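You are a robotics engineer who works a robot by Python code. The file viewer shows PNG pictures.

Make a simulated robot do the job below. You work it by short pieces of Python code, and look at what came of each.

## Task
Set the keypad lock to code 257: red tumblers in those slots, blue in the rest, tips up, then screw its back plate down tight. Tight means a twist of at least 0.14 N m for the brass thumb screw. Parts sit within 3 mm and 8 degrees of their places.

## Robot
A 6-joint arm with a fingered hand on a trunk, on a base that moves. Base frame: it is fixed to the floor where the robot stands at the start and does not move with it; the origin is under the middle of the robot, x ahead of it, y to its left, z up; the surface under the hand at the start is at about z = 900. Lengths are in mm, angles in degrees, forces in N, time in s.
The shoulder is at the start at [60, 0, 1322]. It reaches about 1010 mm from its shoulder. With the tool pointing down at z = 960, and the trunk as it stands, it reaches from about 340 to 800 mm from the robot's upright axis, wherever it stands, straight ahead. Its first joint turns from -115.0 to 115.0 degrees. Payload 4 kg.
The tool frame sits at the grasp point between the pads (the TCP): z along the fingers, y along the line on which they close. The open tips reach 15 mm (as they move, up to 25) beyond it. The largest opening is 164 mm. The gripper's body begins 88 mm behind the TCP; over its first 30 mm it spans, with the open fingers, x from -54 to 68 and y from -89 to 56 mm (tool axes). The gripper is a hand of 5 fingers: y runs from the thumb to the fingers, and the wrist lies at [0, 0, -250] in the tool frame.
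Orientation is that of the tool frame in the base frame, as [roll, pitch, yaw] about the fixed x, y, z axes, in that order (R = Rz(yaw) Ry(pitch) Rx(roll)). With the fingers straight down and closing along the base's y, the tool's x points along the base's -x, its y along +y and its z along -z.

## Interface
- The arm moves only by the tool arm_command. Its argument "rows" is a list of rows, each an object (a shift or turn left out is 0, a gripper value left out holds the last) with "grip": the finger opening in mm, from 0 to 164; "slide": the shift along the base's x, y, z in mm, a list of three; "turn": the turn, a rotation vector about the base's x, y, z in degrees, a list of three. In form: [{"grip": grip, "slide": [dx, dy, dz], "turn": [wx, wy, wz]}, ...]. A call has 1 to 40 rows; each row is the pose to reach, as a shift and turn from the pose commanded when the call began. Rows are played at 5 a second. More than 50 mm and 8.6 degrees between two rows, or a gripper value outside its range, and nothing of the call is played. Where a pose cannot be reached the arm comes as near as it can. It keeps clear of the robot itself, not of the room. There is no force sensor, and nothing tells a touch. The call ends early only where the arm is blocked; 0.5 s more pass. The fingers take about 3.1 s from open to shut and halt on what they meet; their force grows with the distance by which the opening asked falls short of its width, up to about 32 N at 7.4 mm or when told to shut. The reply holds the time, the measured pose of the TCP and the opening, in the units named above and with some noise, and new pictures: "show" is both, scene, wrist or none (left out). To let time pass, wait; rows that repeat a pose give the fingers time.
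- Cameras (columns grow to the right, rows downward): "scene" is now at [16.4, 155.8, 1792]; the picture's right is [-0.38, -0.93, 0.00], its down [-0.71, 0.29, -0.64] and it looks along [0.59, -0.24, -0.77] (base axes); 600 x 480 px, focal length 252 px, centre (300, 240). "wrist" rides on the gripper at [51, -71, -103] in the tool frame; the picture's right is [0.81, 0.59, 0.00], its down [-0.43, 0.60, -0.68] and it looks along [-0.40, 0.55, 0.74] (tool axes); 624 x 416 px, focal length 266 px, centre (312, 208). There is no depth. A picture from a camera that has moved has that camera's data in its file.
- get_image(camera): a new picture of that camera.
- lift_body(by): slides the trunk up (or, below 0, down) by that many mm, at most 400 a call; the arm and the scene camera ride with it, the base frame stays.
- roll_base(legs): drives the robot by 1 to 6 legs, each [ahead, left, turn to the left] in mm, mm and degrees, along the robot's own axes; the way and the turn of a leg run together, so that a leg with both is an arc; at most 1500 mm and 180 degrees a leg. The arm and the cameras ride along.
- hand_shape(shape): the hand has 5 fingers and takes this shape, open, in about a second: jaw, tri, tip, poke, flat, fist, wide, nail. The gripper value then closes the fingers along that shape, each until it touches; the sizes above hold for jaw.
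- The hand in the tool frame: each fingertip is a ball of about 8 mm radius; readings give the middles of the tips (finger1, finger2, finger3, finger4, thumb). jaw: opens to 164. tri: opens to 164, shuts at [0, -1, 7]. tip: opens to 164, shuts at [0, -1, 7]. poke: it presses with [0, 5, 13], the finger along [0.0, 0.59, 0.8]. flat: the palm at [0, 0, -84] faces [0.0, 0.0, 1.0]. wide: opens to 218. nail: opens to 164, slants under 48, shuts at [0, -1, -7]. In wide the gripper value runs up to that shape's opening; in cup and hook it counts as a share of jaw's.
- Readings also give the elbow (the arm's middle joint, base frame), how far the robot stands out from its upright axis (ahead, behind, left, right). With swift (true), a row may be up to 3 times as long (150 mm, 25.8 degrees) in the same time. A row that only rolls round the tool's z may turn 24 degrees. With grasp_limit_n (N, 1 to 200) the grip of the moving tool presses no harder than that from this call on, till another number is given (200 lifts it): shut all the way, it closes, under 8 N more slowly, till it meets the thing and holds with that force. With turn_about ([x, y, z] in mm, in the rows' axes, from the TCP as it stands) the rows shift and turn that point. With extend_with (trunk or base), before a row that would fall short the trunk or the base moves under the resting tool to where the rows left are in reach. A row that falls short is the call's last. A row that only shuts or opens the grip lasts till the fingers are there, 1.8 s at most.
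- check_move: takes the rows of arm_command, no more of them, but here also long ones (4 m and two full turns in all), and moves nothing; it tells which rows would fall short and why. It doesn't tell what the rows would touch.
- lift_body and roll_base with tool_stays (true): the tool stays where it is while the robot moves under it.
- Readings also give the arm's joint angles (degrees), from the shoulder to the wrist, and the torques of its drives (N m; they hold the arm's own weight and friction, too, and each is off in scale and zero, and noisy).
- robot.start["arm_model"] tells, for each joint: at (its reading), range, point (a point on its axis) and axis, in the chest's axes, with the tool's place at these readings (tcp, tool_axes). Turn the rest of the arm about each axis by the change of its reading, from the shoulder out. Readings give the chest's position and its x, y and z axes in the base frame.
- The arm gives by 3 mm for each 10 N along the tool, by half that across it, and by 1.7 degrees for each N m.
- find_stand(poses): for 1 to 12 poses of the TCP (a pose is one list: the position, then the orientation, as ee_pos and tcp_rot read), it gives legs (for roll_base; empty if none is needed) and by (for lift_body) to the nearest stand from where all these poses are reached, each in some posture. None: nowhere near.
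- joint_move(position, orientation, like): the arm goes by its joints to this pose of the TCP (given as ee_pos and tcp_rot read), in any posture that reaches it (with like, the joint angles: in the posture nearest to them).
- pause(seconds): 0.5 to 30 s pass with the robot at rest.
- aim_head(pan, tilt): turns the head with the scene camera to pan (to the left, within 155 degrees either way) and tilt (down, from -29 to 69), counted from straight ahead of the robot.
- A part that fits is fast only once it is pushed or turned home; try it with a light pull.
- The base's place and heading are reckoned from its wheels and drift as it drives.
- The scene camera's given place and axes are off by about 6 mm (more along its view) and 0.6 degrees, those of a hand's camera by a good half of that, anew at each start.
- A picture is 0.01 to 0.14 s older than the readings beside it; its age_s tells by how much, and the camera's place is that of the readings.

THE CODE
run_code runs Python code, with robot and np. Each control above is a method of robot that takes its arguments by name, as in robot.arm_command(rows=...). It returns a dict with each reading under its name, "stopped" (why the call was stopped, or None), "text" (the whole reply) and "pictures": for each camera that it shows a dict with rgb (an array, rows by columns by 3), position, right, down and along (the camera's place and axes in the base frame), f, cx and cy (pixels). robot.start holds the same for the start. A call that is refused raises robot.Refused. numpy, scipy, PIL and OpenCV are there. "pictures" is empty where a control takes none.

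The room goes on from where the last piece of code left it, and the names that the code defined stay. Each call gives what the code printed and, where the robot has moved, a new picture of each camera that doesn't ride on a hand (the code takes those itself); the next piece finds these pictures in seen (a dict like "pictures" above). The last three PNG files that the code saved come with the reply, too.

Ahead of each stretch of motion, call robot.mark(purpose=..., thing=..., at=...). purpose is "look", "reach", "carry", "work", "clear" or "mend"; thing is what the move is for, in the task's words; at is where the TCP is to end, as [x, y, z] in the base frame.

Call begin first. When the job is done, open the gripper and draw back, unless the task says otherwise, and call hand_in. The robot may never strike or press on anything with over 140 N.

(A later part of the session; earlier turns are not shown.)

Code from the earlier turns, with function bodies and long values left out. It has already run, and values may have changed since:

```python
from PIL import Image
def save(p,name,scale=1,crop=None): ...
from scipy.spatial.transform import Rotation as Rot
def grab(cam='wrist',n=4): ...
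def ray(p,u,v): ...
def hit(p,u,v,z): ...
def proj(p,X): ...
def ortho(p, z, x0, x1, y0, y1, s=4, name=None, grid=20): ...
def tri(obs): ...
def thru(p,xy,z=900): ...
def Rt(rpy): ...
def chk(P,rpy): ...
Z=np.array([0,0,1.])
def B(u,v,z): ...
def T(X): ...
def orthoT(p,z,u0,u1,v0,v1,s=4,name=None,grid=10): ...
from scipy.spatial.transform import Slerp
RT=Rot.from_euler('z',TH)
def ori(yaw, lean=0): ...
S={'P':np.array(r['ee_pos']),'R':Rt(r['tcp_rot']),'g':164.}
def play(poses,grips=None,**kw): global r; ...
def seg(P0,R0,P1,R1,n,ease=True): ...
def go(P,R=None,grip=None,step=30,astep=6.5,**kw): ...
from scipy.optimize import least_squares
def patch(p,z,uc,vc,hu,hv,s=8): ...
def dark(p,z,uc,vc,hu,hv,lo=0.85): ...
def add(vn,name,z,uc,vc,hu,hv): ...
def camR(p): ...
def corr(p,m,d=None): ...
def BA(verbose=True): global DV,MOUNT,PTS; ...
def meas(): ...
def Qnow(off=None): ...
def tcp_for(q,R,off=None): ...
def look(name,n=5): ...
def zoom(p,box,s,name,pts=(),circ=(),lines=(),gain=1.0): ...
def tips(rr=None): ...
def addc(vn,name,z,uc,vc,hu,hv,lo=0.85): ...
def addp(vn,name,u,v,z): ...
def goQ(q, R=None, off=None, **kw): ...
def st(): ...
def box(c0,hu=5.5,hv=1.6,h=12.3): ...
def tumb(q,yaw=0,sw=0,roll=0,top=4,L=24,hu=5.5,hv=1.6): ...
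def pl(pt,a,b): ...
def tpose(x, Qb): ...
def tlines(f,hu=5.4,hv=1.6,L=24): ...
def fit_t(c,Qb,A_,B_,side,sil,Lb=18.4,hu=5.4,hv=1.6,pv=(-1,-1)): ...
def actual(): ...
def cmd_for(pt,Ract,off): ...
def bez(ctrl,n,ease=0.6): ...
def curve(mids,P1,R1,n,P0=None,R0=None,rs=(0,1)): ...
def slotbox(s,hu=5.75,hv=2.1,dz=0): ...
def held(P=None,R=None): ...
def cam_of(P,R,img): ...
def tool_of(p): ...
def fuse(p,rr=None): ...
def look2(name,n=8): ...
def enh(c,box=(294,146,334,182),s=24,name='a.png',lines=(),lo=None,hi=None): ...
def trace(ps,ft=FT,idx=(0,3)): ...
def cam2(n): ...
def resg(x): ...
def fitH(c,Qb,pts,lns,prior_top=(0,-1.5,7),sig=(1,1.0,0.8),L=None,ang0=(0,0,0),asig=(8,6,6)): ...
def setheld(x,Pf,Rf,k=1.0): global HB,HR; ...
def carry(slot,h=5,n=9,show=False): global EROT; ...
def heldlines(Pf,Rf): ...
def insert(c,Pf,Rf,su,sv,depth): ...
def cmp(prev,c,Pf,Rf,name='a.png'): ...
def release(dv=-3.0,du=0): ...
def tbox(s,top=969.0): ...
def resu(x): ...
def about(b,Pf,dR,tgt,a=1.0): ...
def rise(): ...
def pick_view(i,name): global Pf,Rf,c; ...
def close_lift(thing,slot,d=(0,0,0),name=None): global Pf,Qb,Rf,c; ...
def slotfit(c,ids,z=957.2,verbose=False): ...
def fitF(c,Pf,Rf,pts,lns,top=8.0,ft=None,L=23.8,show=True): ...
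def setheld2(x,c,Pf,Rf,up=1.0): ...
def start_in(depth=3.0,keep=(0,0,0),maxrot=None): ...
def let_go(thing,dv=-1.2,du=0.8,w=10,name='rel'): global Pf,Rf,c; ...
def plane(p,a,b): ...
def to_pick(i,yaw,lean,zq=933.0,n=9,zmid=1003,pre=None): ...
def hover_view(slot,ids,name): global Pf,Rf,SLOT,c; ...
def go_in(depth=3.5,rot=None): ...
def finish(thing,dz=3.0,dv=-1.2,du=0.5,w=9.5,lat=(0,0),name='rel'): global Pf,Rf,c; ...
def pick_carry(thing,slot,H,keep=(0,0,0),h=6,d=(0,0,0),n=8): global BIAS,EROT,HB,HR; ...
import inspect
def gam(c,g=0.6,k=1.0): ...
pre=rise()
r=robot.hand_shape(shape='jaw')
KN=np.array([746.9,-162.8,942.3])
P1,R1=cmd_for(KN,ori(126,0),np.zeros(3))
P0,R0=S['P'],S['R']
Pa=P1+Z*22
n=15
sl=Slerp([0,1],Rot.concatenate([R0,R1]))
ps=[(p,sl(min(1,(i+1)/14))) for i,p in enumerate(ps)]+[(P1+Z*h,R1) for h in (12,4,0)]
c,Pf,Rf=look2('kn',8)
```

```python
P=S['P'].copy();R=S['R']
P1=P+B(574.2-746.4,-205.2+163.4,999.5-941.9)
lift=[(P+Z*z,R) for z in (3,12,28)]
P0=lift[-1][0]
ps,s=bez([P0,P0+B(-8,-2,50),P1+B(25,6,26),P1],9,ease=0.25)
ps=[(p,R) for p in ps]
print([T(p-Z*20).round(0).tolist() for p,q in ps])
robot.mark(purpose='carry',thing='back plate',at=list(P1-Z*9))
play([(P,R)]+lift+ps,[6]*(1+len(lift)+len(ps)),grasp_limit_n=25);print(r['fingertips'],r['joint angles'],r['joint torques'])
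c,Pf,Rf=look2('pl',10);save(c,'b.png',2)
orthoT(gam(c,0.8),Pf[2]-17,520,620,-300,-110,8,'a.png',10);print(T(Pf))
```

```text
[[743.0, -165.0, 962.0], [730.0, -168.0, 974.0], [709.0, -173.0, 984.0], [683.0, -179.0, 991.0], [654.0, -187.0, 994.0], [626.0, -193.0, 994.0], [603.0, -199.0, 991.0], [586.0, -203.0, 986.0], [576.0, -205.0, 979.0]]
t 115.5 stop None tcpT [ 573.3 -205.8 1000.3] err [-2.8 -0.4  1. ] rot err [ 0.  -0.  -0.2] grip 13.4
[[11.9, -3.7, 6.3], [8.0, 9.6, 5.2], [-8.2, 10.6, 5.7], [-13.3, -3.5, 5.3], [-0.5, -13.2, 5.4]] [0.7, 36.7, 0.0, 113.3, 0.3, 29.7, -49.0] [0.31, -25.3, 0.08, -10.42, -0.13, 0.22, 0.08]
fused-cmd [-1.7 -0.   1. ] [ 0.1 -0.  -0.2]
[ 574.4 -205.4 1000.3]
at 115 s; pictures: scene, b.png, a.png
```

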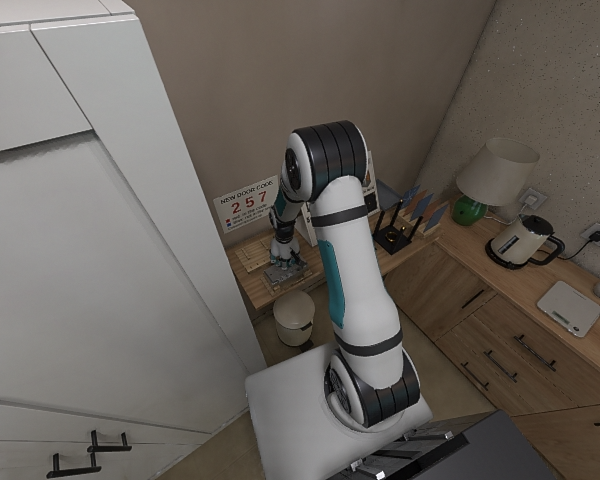

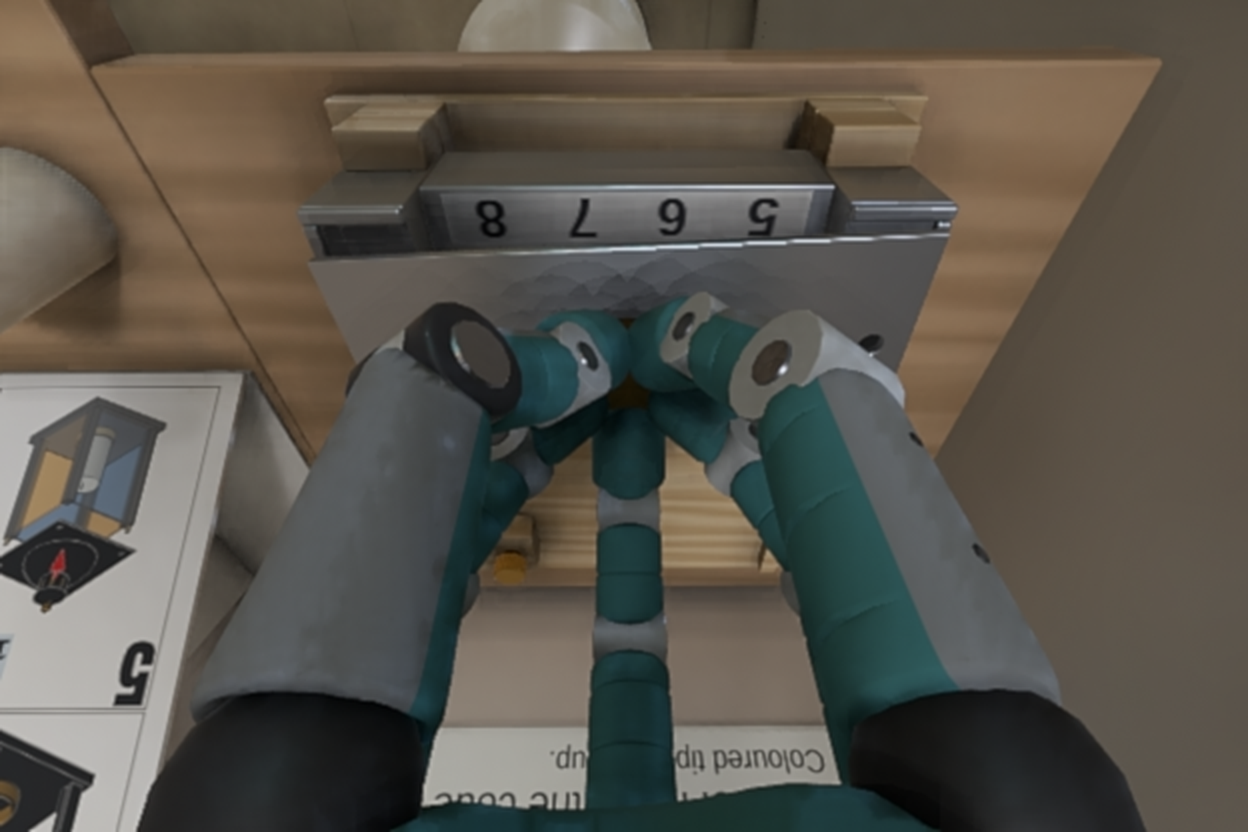

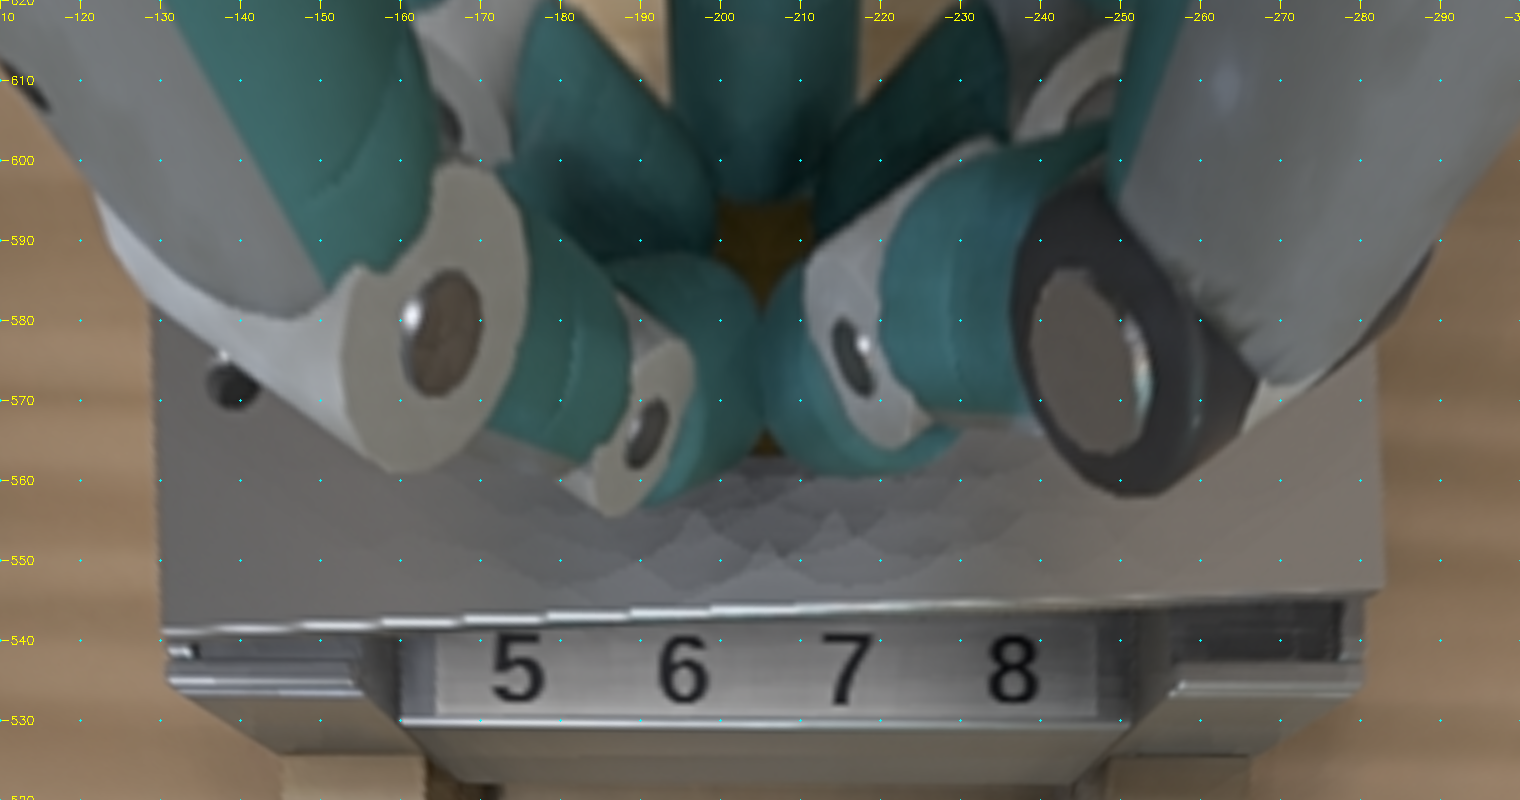

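```python
a=enh(c,(142,90,202,190),10,None);b_=enh(c,(424,90,484,190),10,None)
Image.fromarray(np.hstack([a,b_])).save('a.png')
orthoT(gam(c,0.8),973.5,525,560,-295,-115,9,'b.png',5)
ck=cam2('kn')[0];orthoT(gam(ck,0.8),941,735,790,-340,-250,10,'c.png',5)
```

```text
at 115 s; pictures: a.png, b.png, c.png
```

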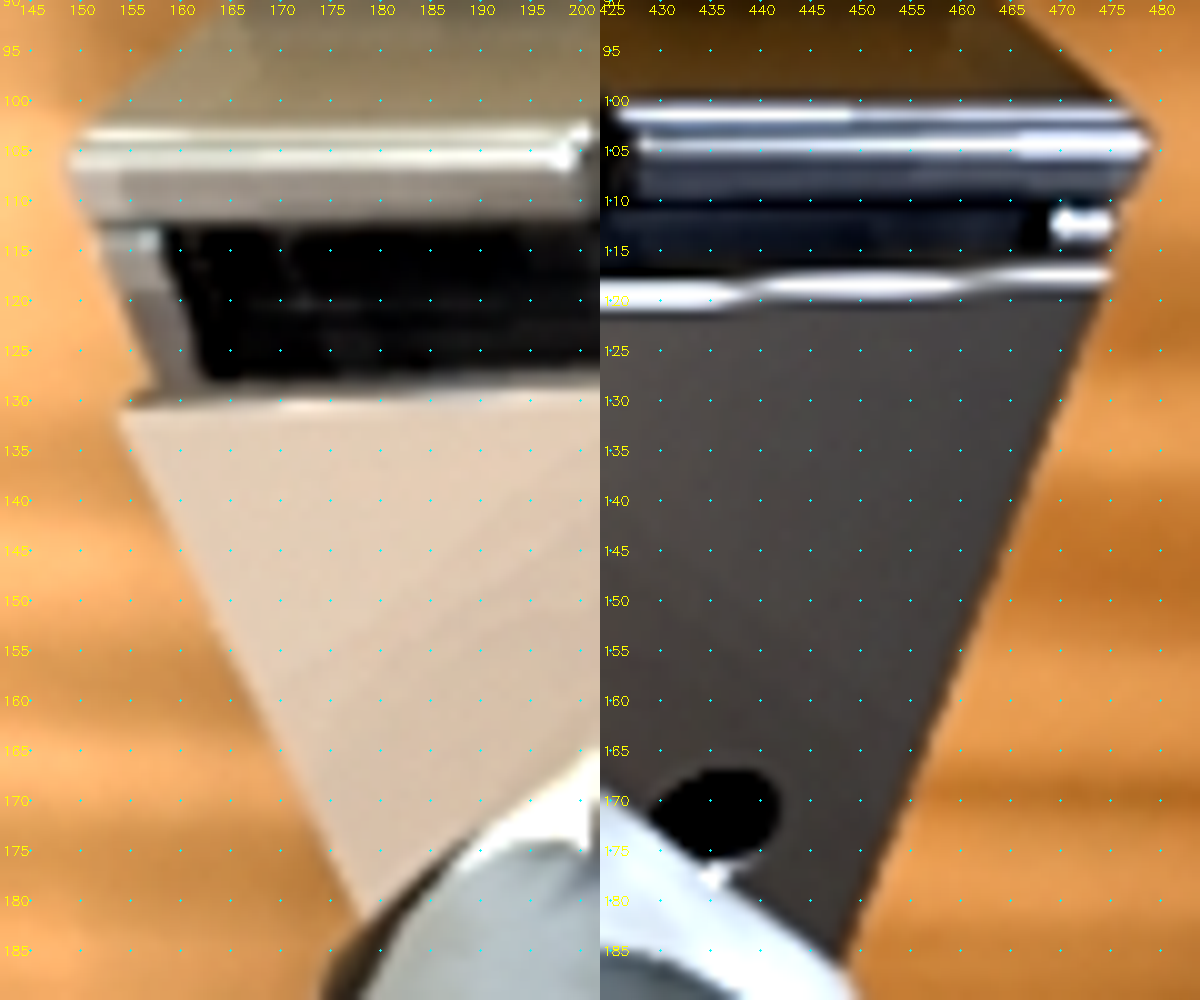

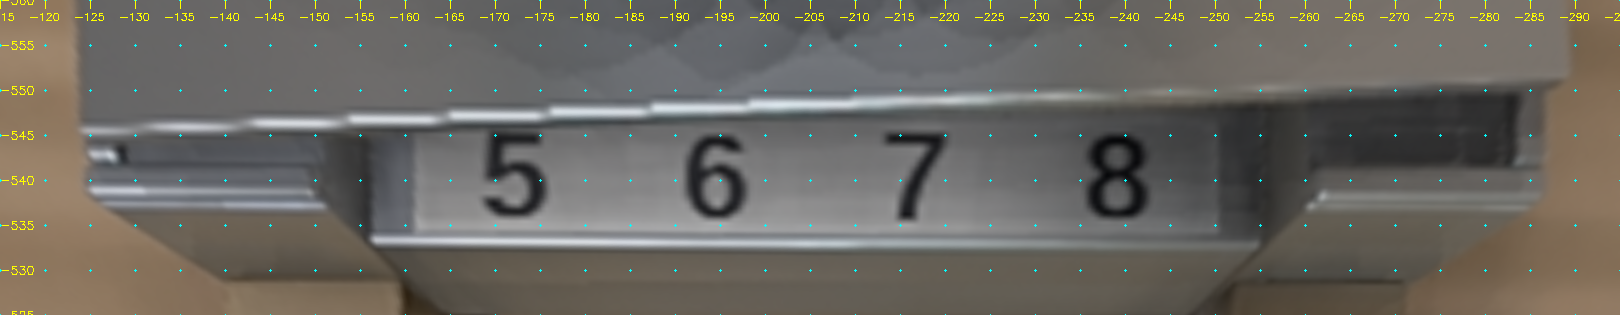

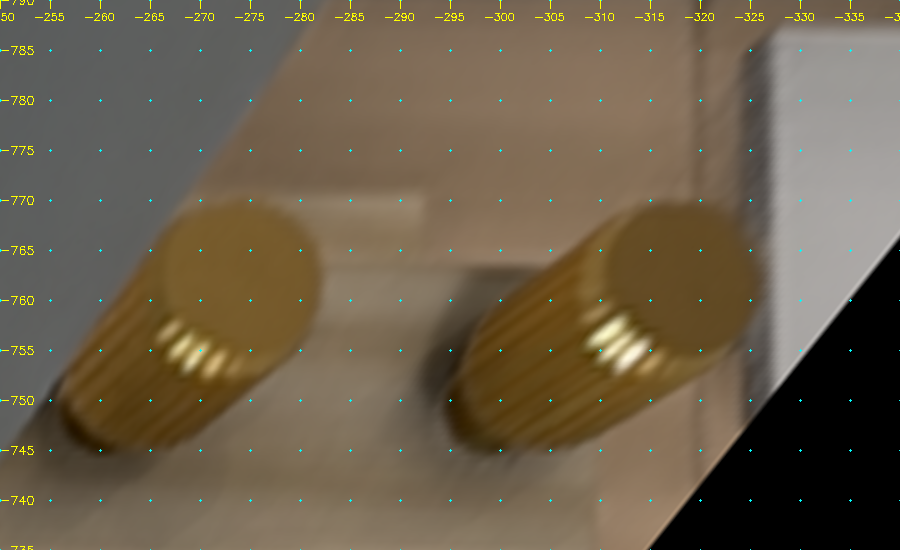

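```python
def ppose(x): 
    R=RT*Rot.from_euler('ZYX',x[3:6],degrees=True);C=B(*x[:3])
    return lambda a,b,z=0:C+R.apply([a,b,z])
def pfit(c,Pf,Rf,cr,cl,er,el,hole=None,dz=-17.1):
    K=Pf+Rf.apply([*np.mean(np.array(r['fingertips'])[:,:2],0),6])
    def res(x):
        f=ppose(x);hu,hv=30.65,76.25;pr=lambda *a:proj(c,f(*a))
        o=[(pr(-hu,-hv)-cr)/.5,(pr(-hu,hv)-cl)/.5,[pl(np.array(er),pr(-hu,-hv),pr(hu,-hv))/.5,pl(np.array(el),pr(-hu,hv),pr(hu,hv))/.5]]
        if hole is not None:o.append((pr(0,66.6)-hole)/1.0)
        d=T(f(0,0,11)-K);o.append([d[0]/.7,d[1]/.7,(x[2]-Pf[2]-dz)/1.2,x[4]/3,x[5]/3])
        return np.concatenate(o)
    s=least_squares(res,[*T(Pf)[:2],Pf[2]+dz,0,0,0]);C=np.linalg.inv(s.jac.T@s.jac)
    with np.printoptions(precision=2):print(s.x,np.sqrt(np.diag(C)),s.fun)
    return s.x
xp=pfit(c,Pf,Rf,(154,130.8),(475.2,117.3),(178,181.3),(448.5,186),(435.2,172.3))
for z in (973,974,975):
    print(z,[T(hit(c,*px,z)).round(1).tolist() for px in [(148.5,106),(479.5,104),(158.3,112.3),(468.5,110.3),(200,112),(428,110.5)]])
```

```text
[ 574.16 -205.61  983.51    2.09    0.05    0.22] [0.17 0.41 0.27 0.31 0.68 0.58] [-0.28  0.11 -0.4   0.19 -0.41  0.08  0.84  0.02 -0.67  0.2   0.25  0.02
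  0.07]
973 [[538.3, -286.7, 973.0], [538.8, -124.2, 973.0], [541.5, -283.2, 973.0], [541.9, -128.4, 973.0], [541.5, -262.3, 973.0], [541.8, -148.6, 973.0]]
974 [[537.9, -286.1, 974.0], [538.4, -124.8, 974.0], [541.1, -282.6, 974.0], [541.5, -129.0, 974.0], [541.1, -261.9, 974.0], [541.4, -149.0, 974.0]]
975 [[537.5, -285.5, 975.0], [538.0, -125.5, 975.0], [540.7, -282.0, 975.0], [541.1, -129.6, 975.0], [540.7, -261.5, 975.0], [541.0, -149.5, 975.0]]
at 115 s; pictures: none, as the robot has not moved
```

```python
b=B(*xp[:3]);dR=RT*Rot.from_euler('ZYX',[-2.2,0,-0.1],degrees=True)*RT.inv()
ps=[about(b,Pf,dR,B(573.3,-205.7,z)) for z in (980.5,977,974.5,972.3)]
play(ps);print(r['fingertips'],r['joint torques'])
c,Pf,Rf=look2('pl2',10);save(c,'b.png',2)
a=enh(c,(135,95,195,195),10,None);b_=enh(c,(432,95,492,195),10,None)
Image.fromarray(np.hstack([a,b_])).save('a.png')
orthoT(gam(c,0.8),973.3,525,590,-295,-115,9,'c.png',5);print(T(Pf))
```

```text
t 116.5 stop None tcpT [ 573.1 -205.6  990.3] err [-2.2 -0.1  2.2] rot err [ 0.   0.1 -0. ] grip 13.8
[[11.9, -3.7, 6.3], [8.5, 11.4, 6.3], [-8.2, 10.6, 5.7], [-13.3, -3.5, 5.3], [-0.5, -13.2, 5.4]] [-0.02, -22.7, 0.19, -8.17, 0.07, 0.01, 0.12]
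fused-cmd [-1.6  0.4  2.5] [ 0.1  0.  -0. ]
[ 573.6 -205.1  990.6]
at 117 s; pictures: scene, b.png, a.png, c.png
```

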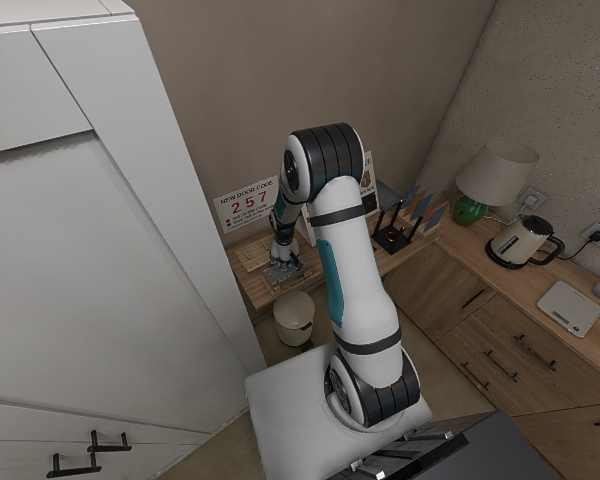

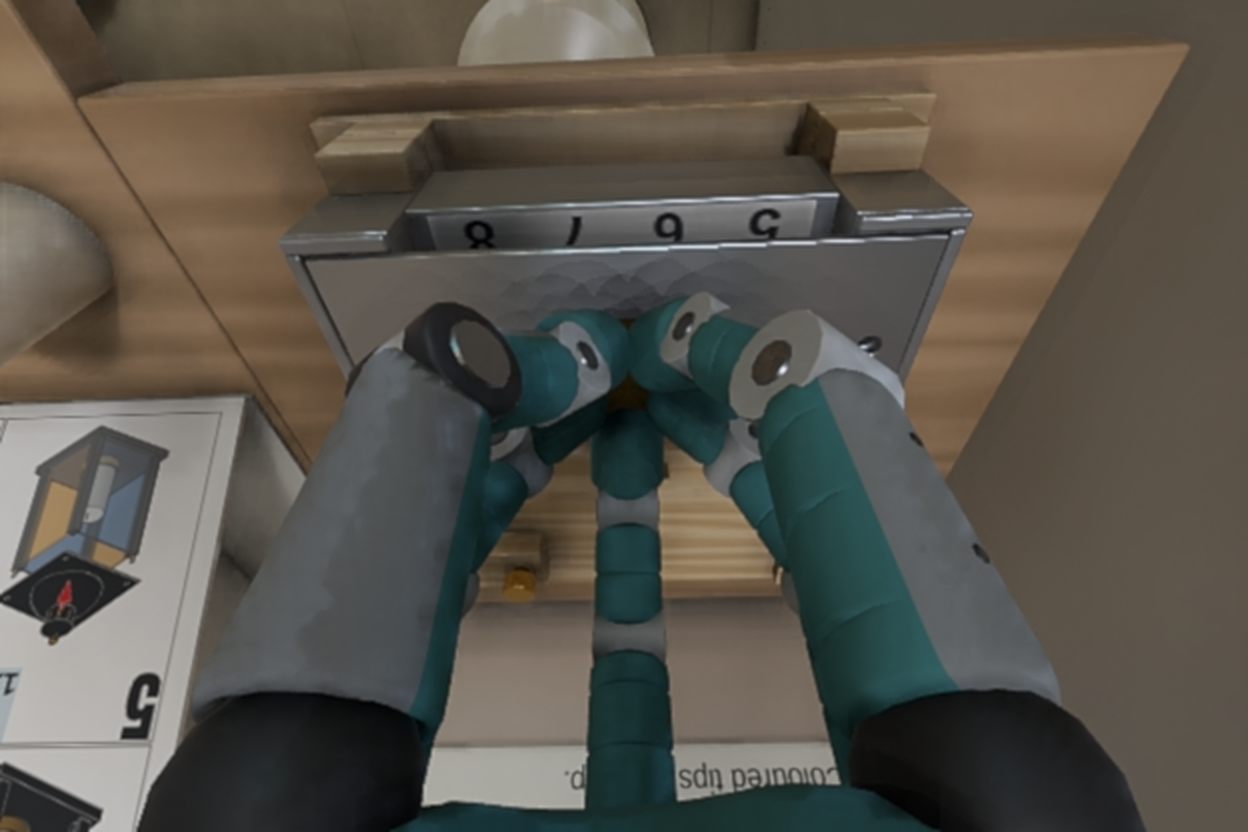

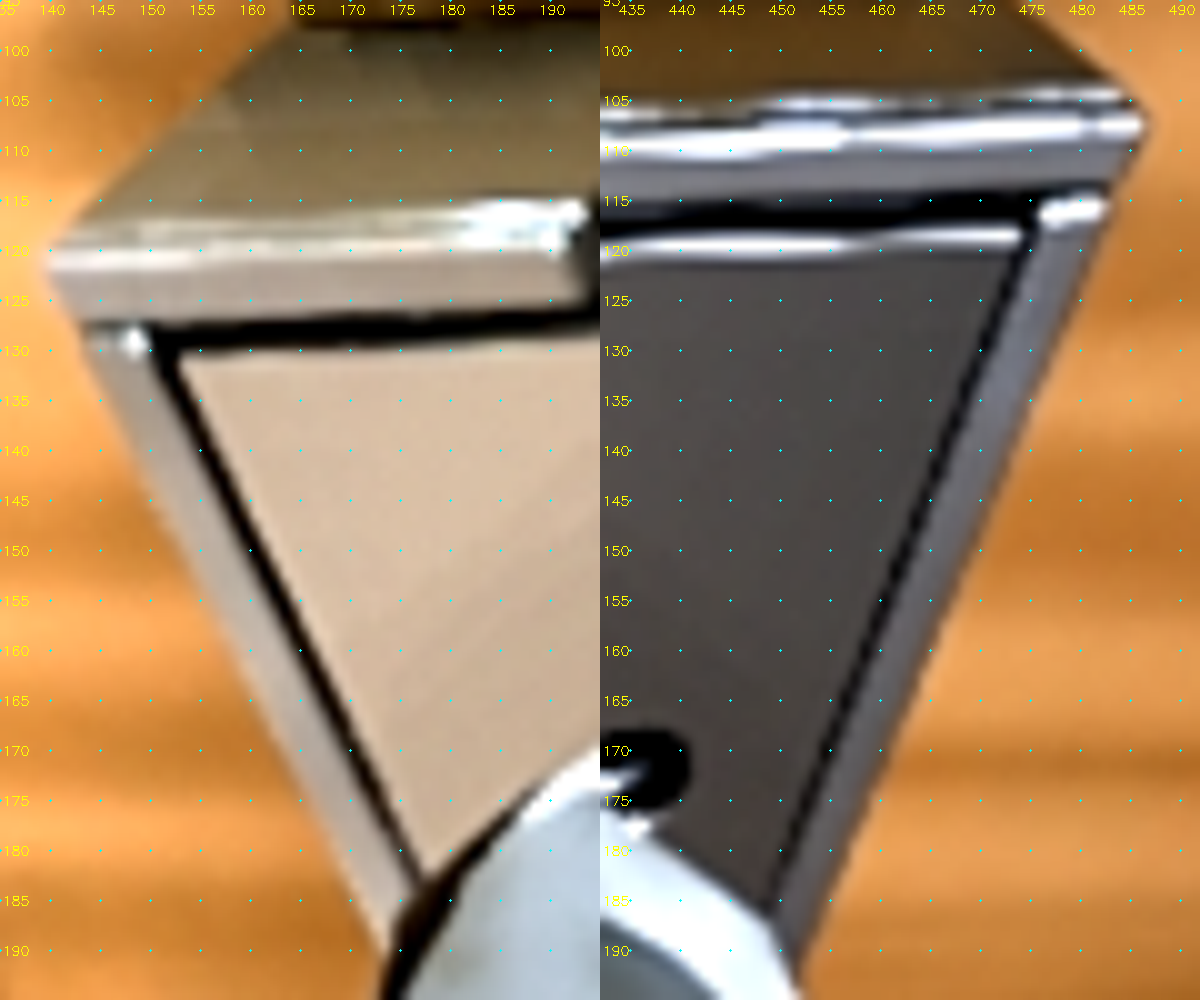

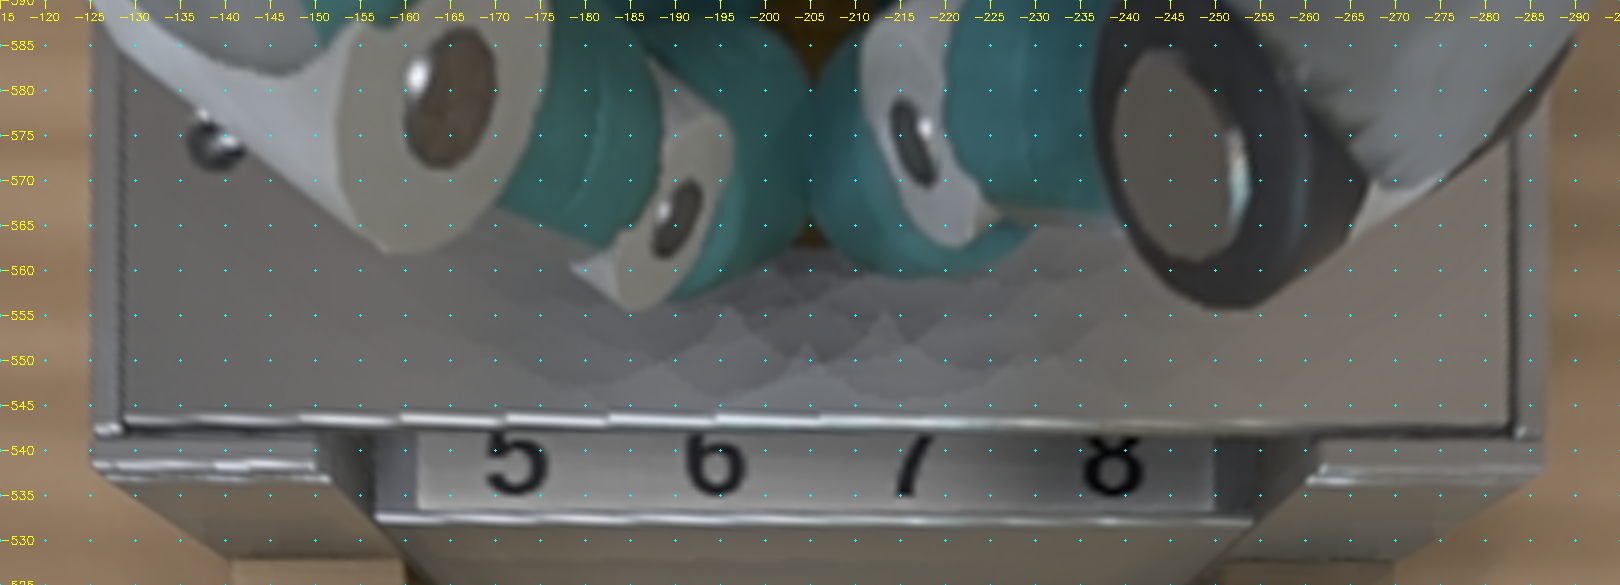

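```python
cp,cp2,cc,c8,c7,ck=[cam2(k)[0] for k in ['pl','pl2','chk','t8','t7','kn']]
a=enh(cp,(60,170,180,416),4,None,lo=0,hi=200);b_=enh(cc,(380,180,500,416),4,None,lo=0,hi=200);d=enh(c8,(370,100,540,340),4,None,lo=0,hi=140)
H=max(x.shape[0] for x in (a,b_,d));pad=lambda x:np.vstack([x,np.zeros((H-x.shape[0],x.shape[1],3),np.uint8)])
Image.fromarray(np.hstack([pad(a),pad(b_),pad(d)])).save('a.png')
X,e=tri([(cp['position'],ray(cp,122,186)),(cc['position'],ray(cc,408,217))]);print(T(X),e)
```

```text
[ 637.8 -382.1  906.8] [1.5, 1.5]
at 117 s; pictures: a.png
```

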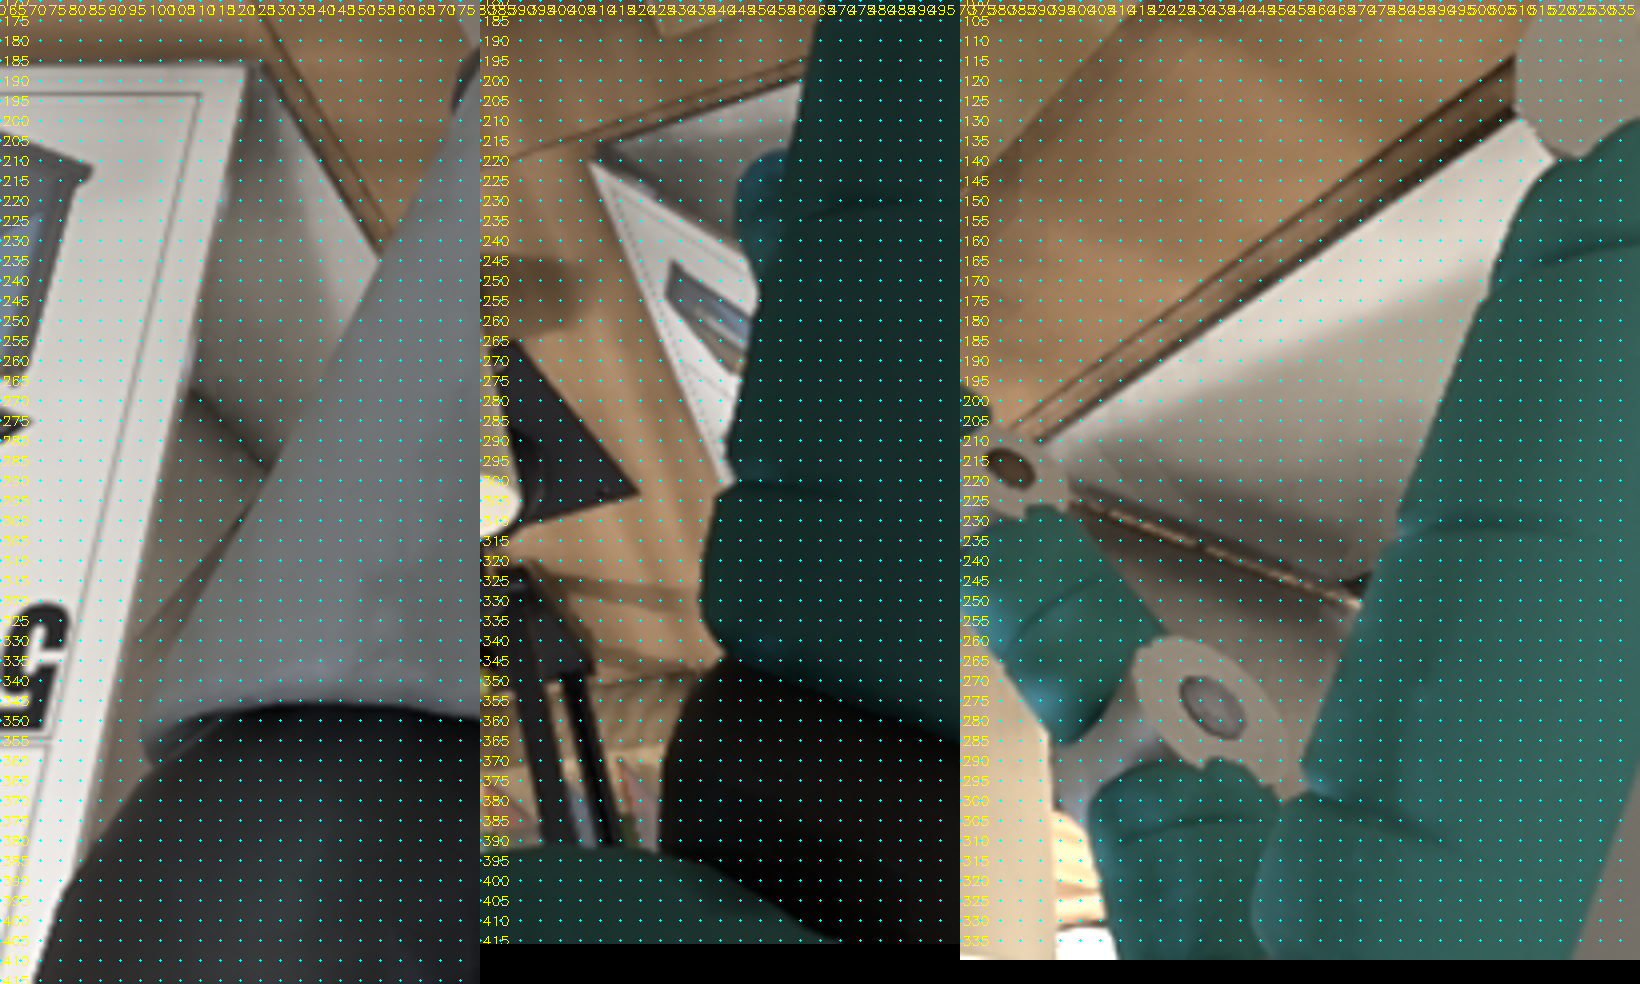

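```python
def hitv(c,px,v):
    o=T(c['position']);d=T(ray(c,*px));return (o+d*(v-o[1])/d[1]).round(1)
for px in [(122,187),(100,290),(68,416),(155,246)]:print('pl',hitv(cp,px,-382))
for px in [(412,221),(448,243)]:print('chk',hitv(cc,px,-382))
for px in [(400,224),(470,252),(392,210),(510,129)]:print('t8',hitv(c8,px,-382))
print([T(hit(c8,*px,906)).round(1) for px in [(392,210),(510,129)]],[T(hit(ck,*px,906)).round(1) for px in [(0,200),(49,247),(0,248)]])
# plane through the edge from two views
n1=np.cross(ray(cp,122,187),ray(cp,68,416));n2=np.cross(ray(c8,400,224),ray(c8,470,252));n3=np.cross(ray(cc,412,221),ray(cc,448,243))
for z in (906,950,1000,1050,1100):
    A=np.array([n1,n2,Z]);X=np.linalg.solve(A,[n1@cp['position'],n2@c8['position'],z]);print(T(X))
sc=grab('scene',6);save(sc,'a.png',6,(230,130,400,310)) if False else None
im=zoom(sc,(220,130,400,310),6,'a.png')
```

```text
pl [ 637.8 -382.   909.7]
pl [ 683.6 -382.   988. ]
pl [ 722.9 -382.  1064.3]
pl [ 717.1 -382.   914.6]
chk [ 640.1 -382.   912.8]
chk [ 665.1 -382.   956. ]
t8 [ 655.9 -382.   919.8]
t8 [ 701.7 -382.   957.6]
t8 [ 648.7 -382.   904.2]
t8 [ 736.5 -382.   905.2]
[array([ 650.8, -380.2,  906. ]), array([ 736.8, -381.2,  906. ])] [array([ 777.7, -379.4,  906. ]), array([ 828.6, -380.2,  906. ]), array([ 829.4, -421.1,  906. ])]
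[ 639.1 -384.3  906. ]
[ 691.8 -403.7  950. ]
[ 751.7 -425.8 1000. ]
[ 811.6 -447.9 1050. ]
[ 871.4 -469.9 1100. ]
at 117 s; pictures: a.png
```

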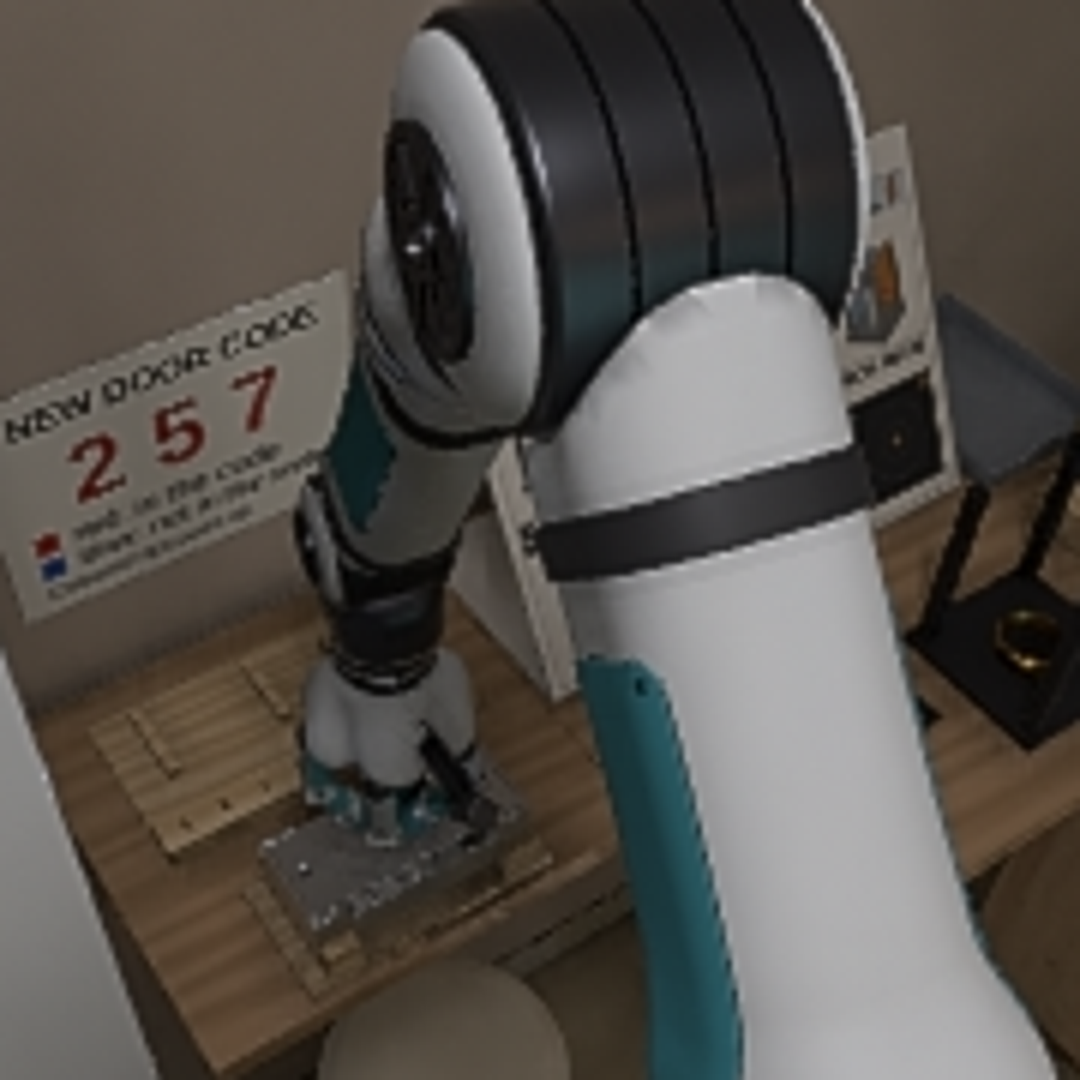

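```python
P=S['P'].copy();R=S['R']
robot.mark(purpose='clear',thing='back plate',at=list(P+Z*28))
play([(P,R),(P+Z*1.5,R),(P+Z*10,R),(P+Z*28,R)],[29]*4)
c,Pf,Rf=look2('pl3',6);save(c,'b.png',1.5)
orthoT(gam(c,0.8),973.6,525,620,-295,-115,8,'a.png',10)
```

```text
t 118.7 stop None tcpT [ 573.4 -204.8 1016.9] err [-1.8  0.7  0.8] rot err [ 0.   0.1 -0. ] grip 30.1
fused-cmd [-1.3  0.8  0.2] [0.1 0.1 0. ]
at 119 s; pictures: scene, b.png, a.png
```

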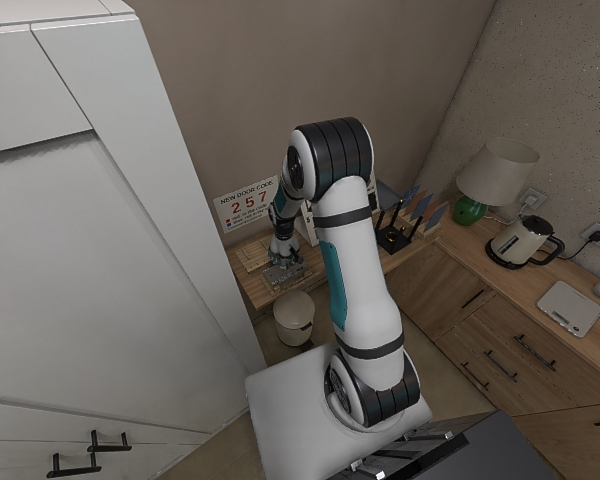

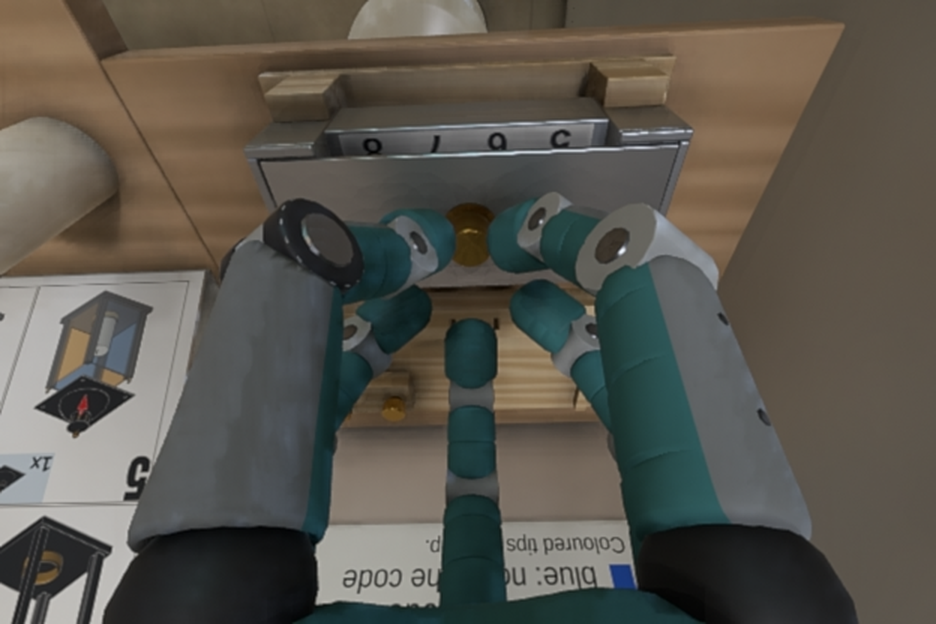

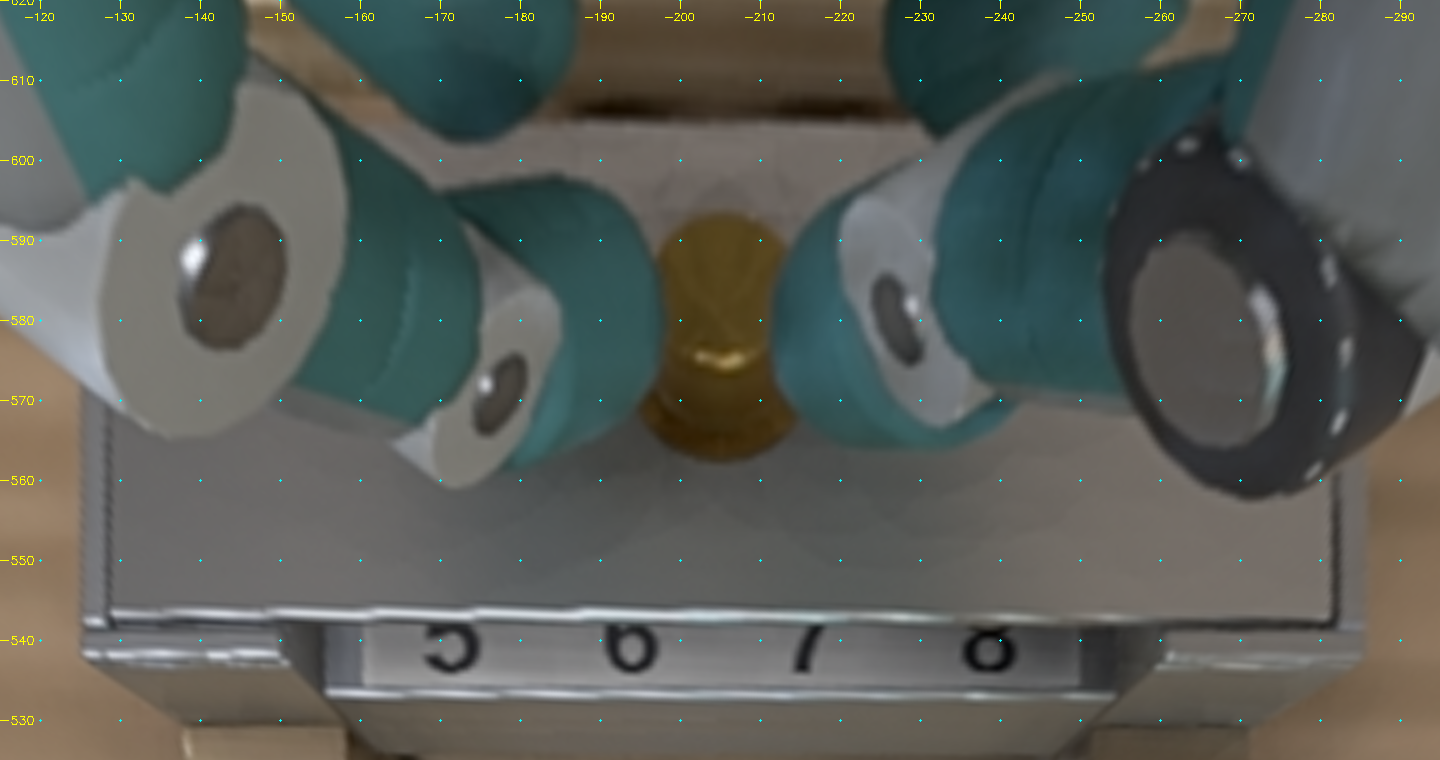

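```python
BIAS=B(-1.7,0.3,0.2);EROT=Rot.from_rotvec(B(0.1,0.1,-0.2),degrees=True)
SC1=np.array([761.3,-274.3,943.4])
P1,R1=cmd_for(SC1,ori(144,0),np.zeros(3))
P0,R0=S['P'],S['R'];Pa=P1+Z*22;n=10
ps,s=bez([P0,P0+B(55,-20,10),Pa+B(-10,4,42),Pa],n,ease=0.25);sl=Slerp([0,1],Rot.concatenate([R0,R1]))
ps=[(p,sl(min(1,float(a)/0.85))) for p,a in zip(ps,s)]+[(P1+Z*h,R1) for h in (12,4,0)]
print([T(p).round(0).tolist() for p,q in ps])
robot.mark(purpose='reach',thing='brass thumb screw',at=list(P1))
play(ps,[29]*len(ps));print(r['fingertips'],r['joint angles'],r['joint torques'])
c,Pf,Rf=look2('s1',8);save(c,'b.png',2);print(T(Pf))
circ=lambda C,rad:[B(*C)+B(rad*np.cos(a),rad*np.sin(a),0) for a in np.linspace(0,2*np.pi,25)]
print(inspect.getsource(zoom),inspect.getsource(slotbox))
orthoT(gam(c,0.8),941,735,790,-340,-240,12,'a.png',5)
```

```text
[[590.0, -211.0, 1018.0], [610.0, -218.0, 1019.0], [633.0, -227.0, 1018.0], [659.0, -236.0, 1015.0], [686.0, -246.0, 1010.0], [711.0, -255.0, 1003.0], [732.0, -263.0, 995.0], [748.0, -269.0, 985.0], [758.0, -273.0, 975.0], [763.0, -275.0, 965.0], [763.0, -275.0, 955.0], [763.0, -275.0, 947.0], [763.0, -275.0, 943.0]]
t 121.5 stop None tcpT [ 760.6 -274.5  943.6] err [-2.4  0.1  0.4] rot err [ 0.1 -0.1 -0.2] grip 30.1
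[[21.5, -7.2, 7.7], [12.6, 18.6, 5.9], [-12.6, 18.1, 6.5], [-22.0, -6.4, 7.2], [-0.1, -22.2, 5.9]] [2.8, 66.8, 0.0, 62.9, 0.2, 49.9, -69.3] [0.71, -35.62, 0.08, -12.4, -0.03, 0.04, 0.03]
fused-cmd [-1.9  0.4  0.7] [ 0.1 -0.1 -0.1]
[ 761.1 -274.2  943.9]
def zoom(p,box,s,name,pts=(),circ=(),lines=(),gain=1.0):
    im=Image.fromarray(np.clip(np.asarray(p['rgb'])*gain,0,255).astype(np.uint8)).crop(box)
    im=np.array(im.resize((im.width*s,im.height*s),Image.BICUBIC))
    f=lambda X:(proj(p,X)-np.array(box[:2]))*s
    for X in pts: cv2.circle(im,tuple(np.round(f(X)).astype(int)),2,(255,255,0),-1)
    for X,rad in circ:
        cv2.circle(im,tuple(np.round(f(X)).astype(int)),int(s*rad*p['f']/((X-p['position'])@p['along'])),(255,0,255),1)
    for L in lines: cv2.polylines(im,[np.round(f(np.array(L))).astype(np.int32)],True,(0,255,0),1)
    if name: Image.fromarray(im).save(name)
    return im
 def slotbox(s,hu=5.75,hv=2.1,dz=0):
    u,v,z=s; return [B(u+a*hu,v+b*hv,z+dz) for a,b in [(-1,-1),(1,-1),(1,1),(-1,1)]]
at 122 s; pictures: scene, b.png, a.png
```

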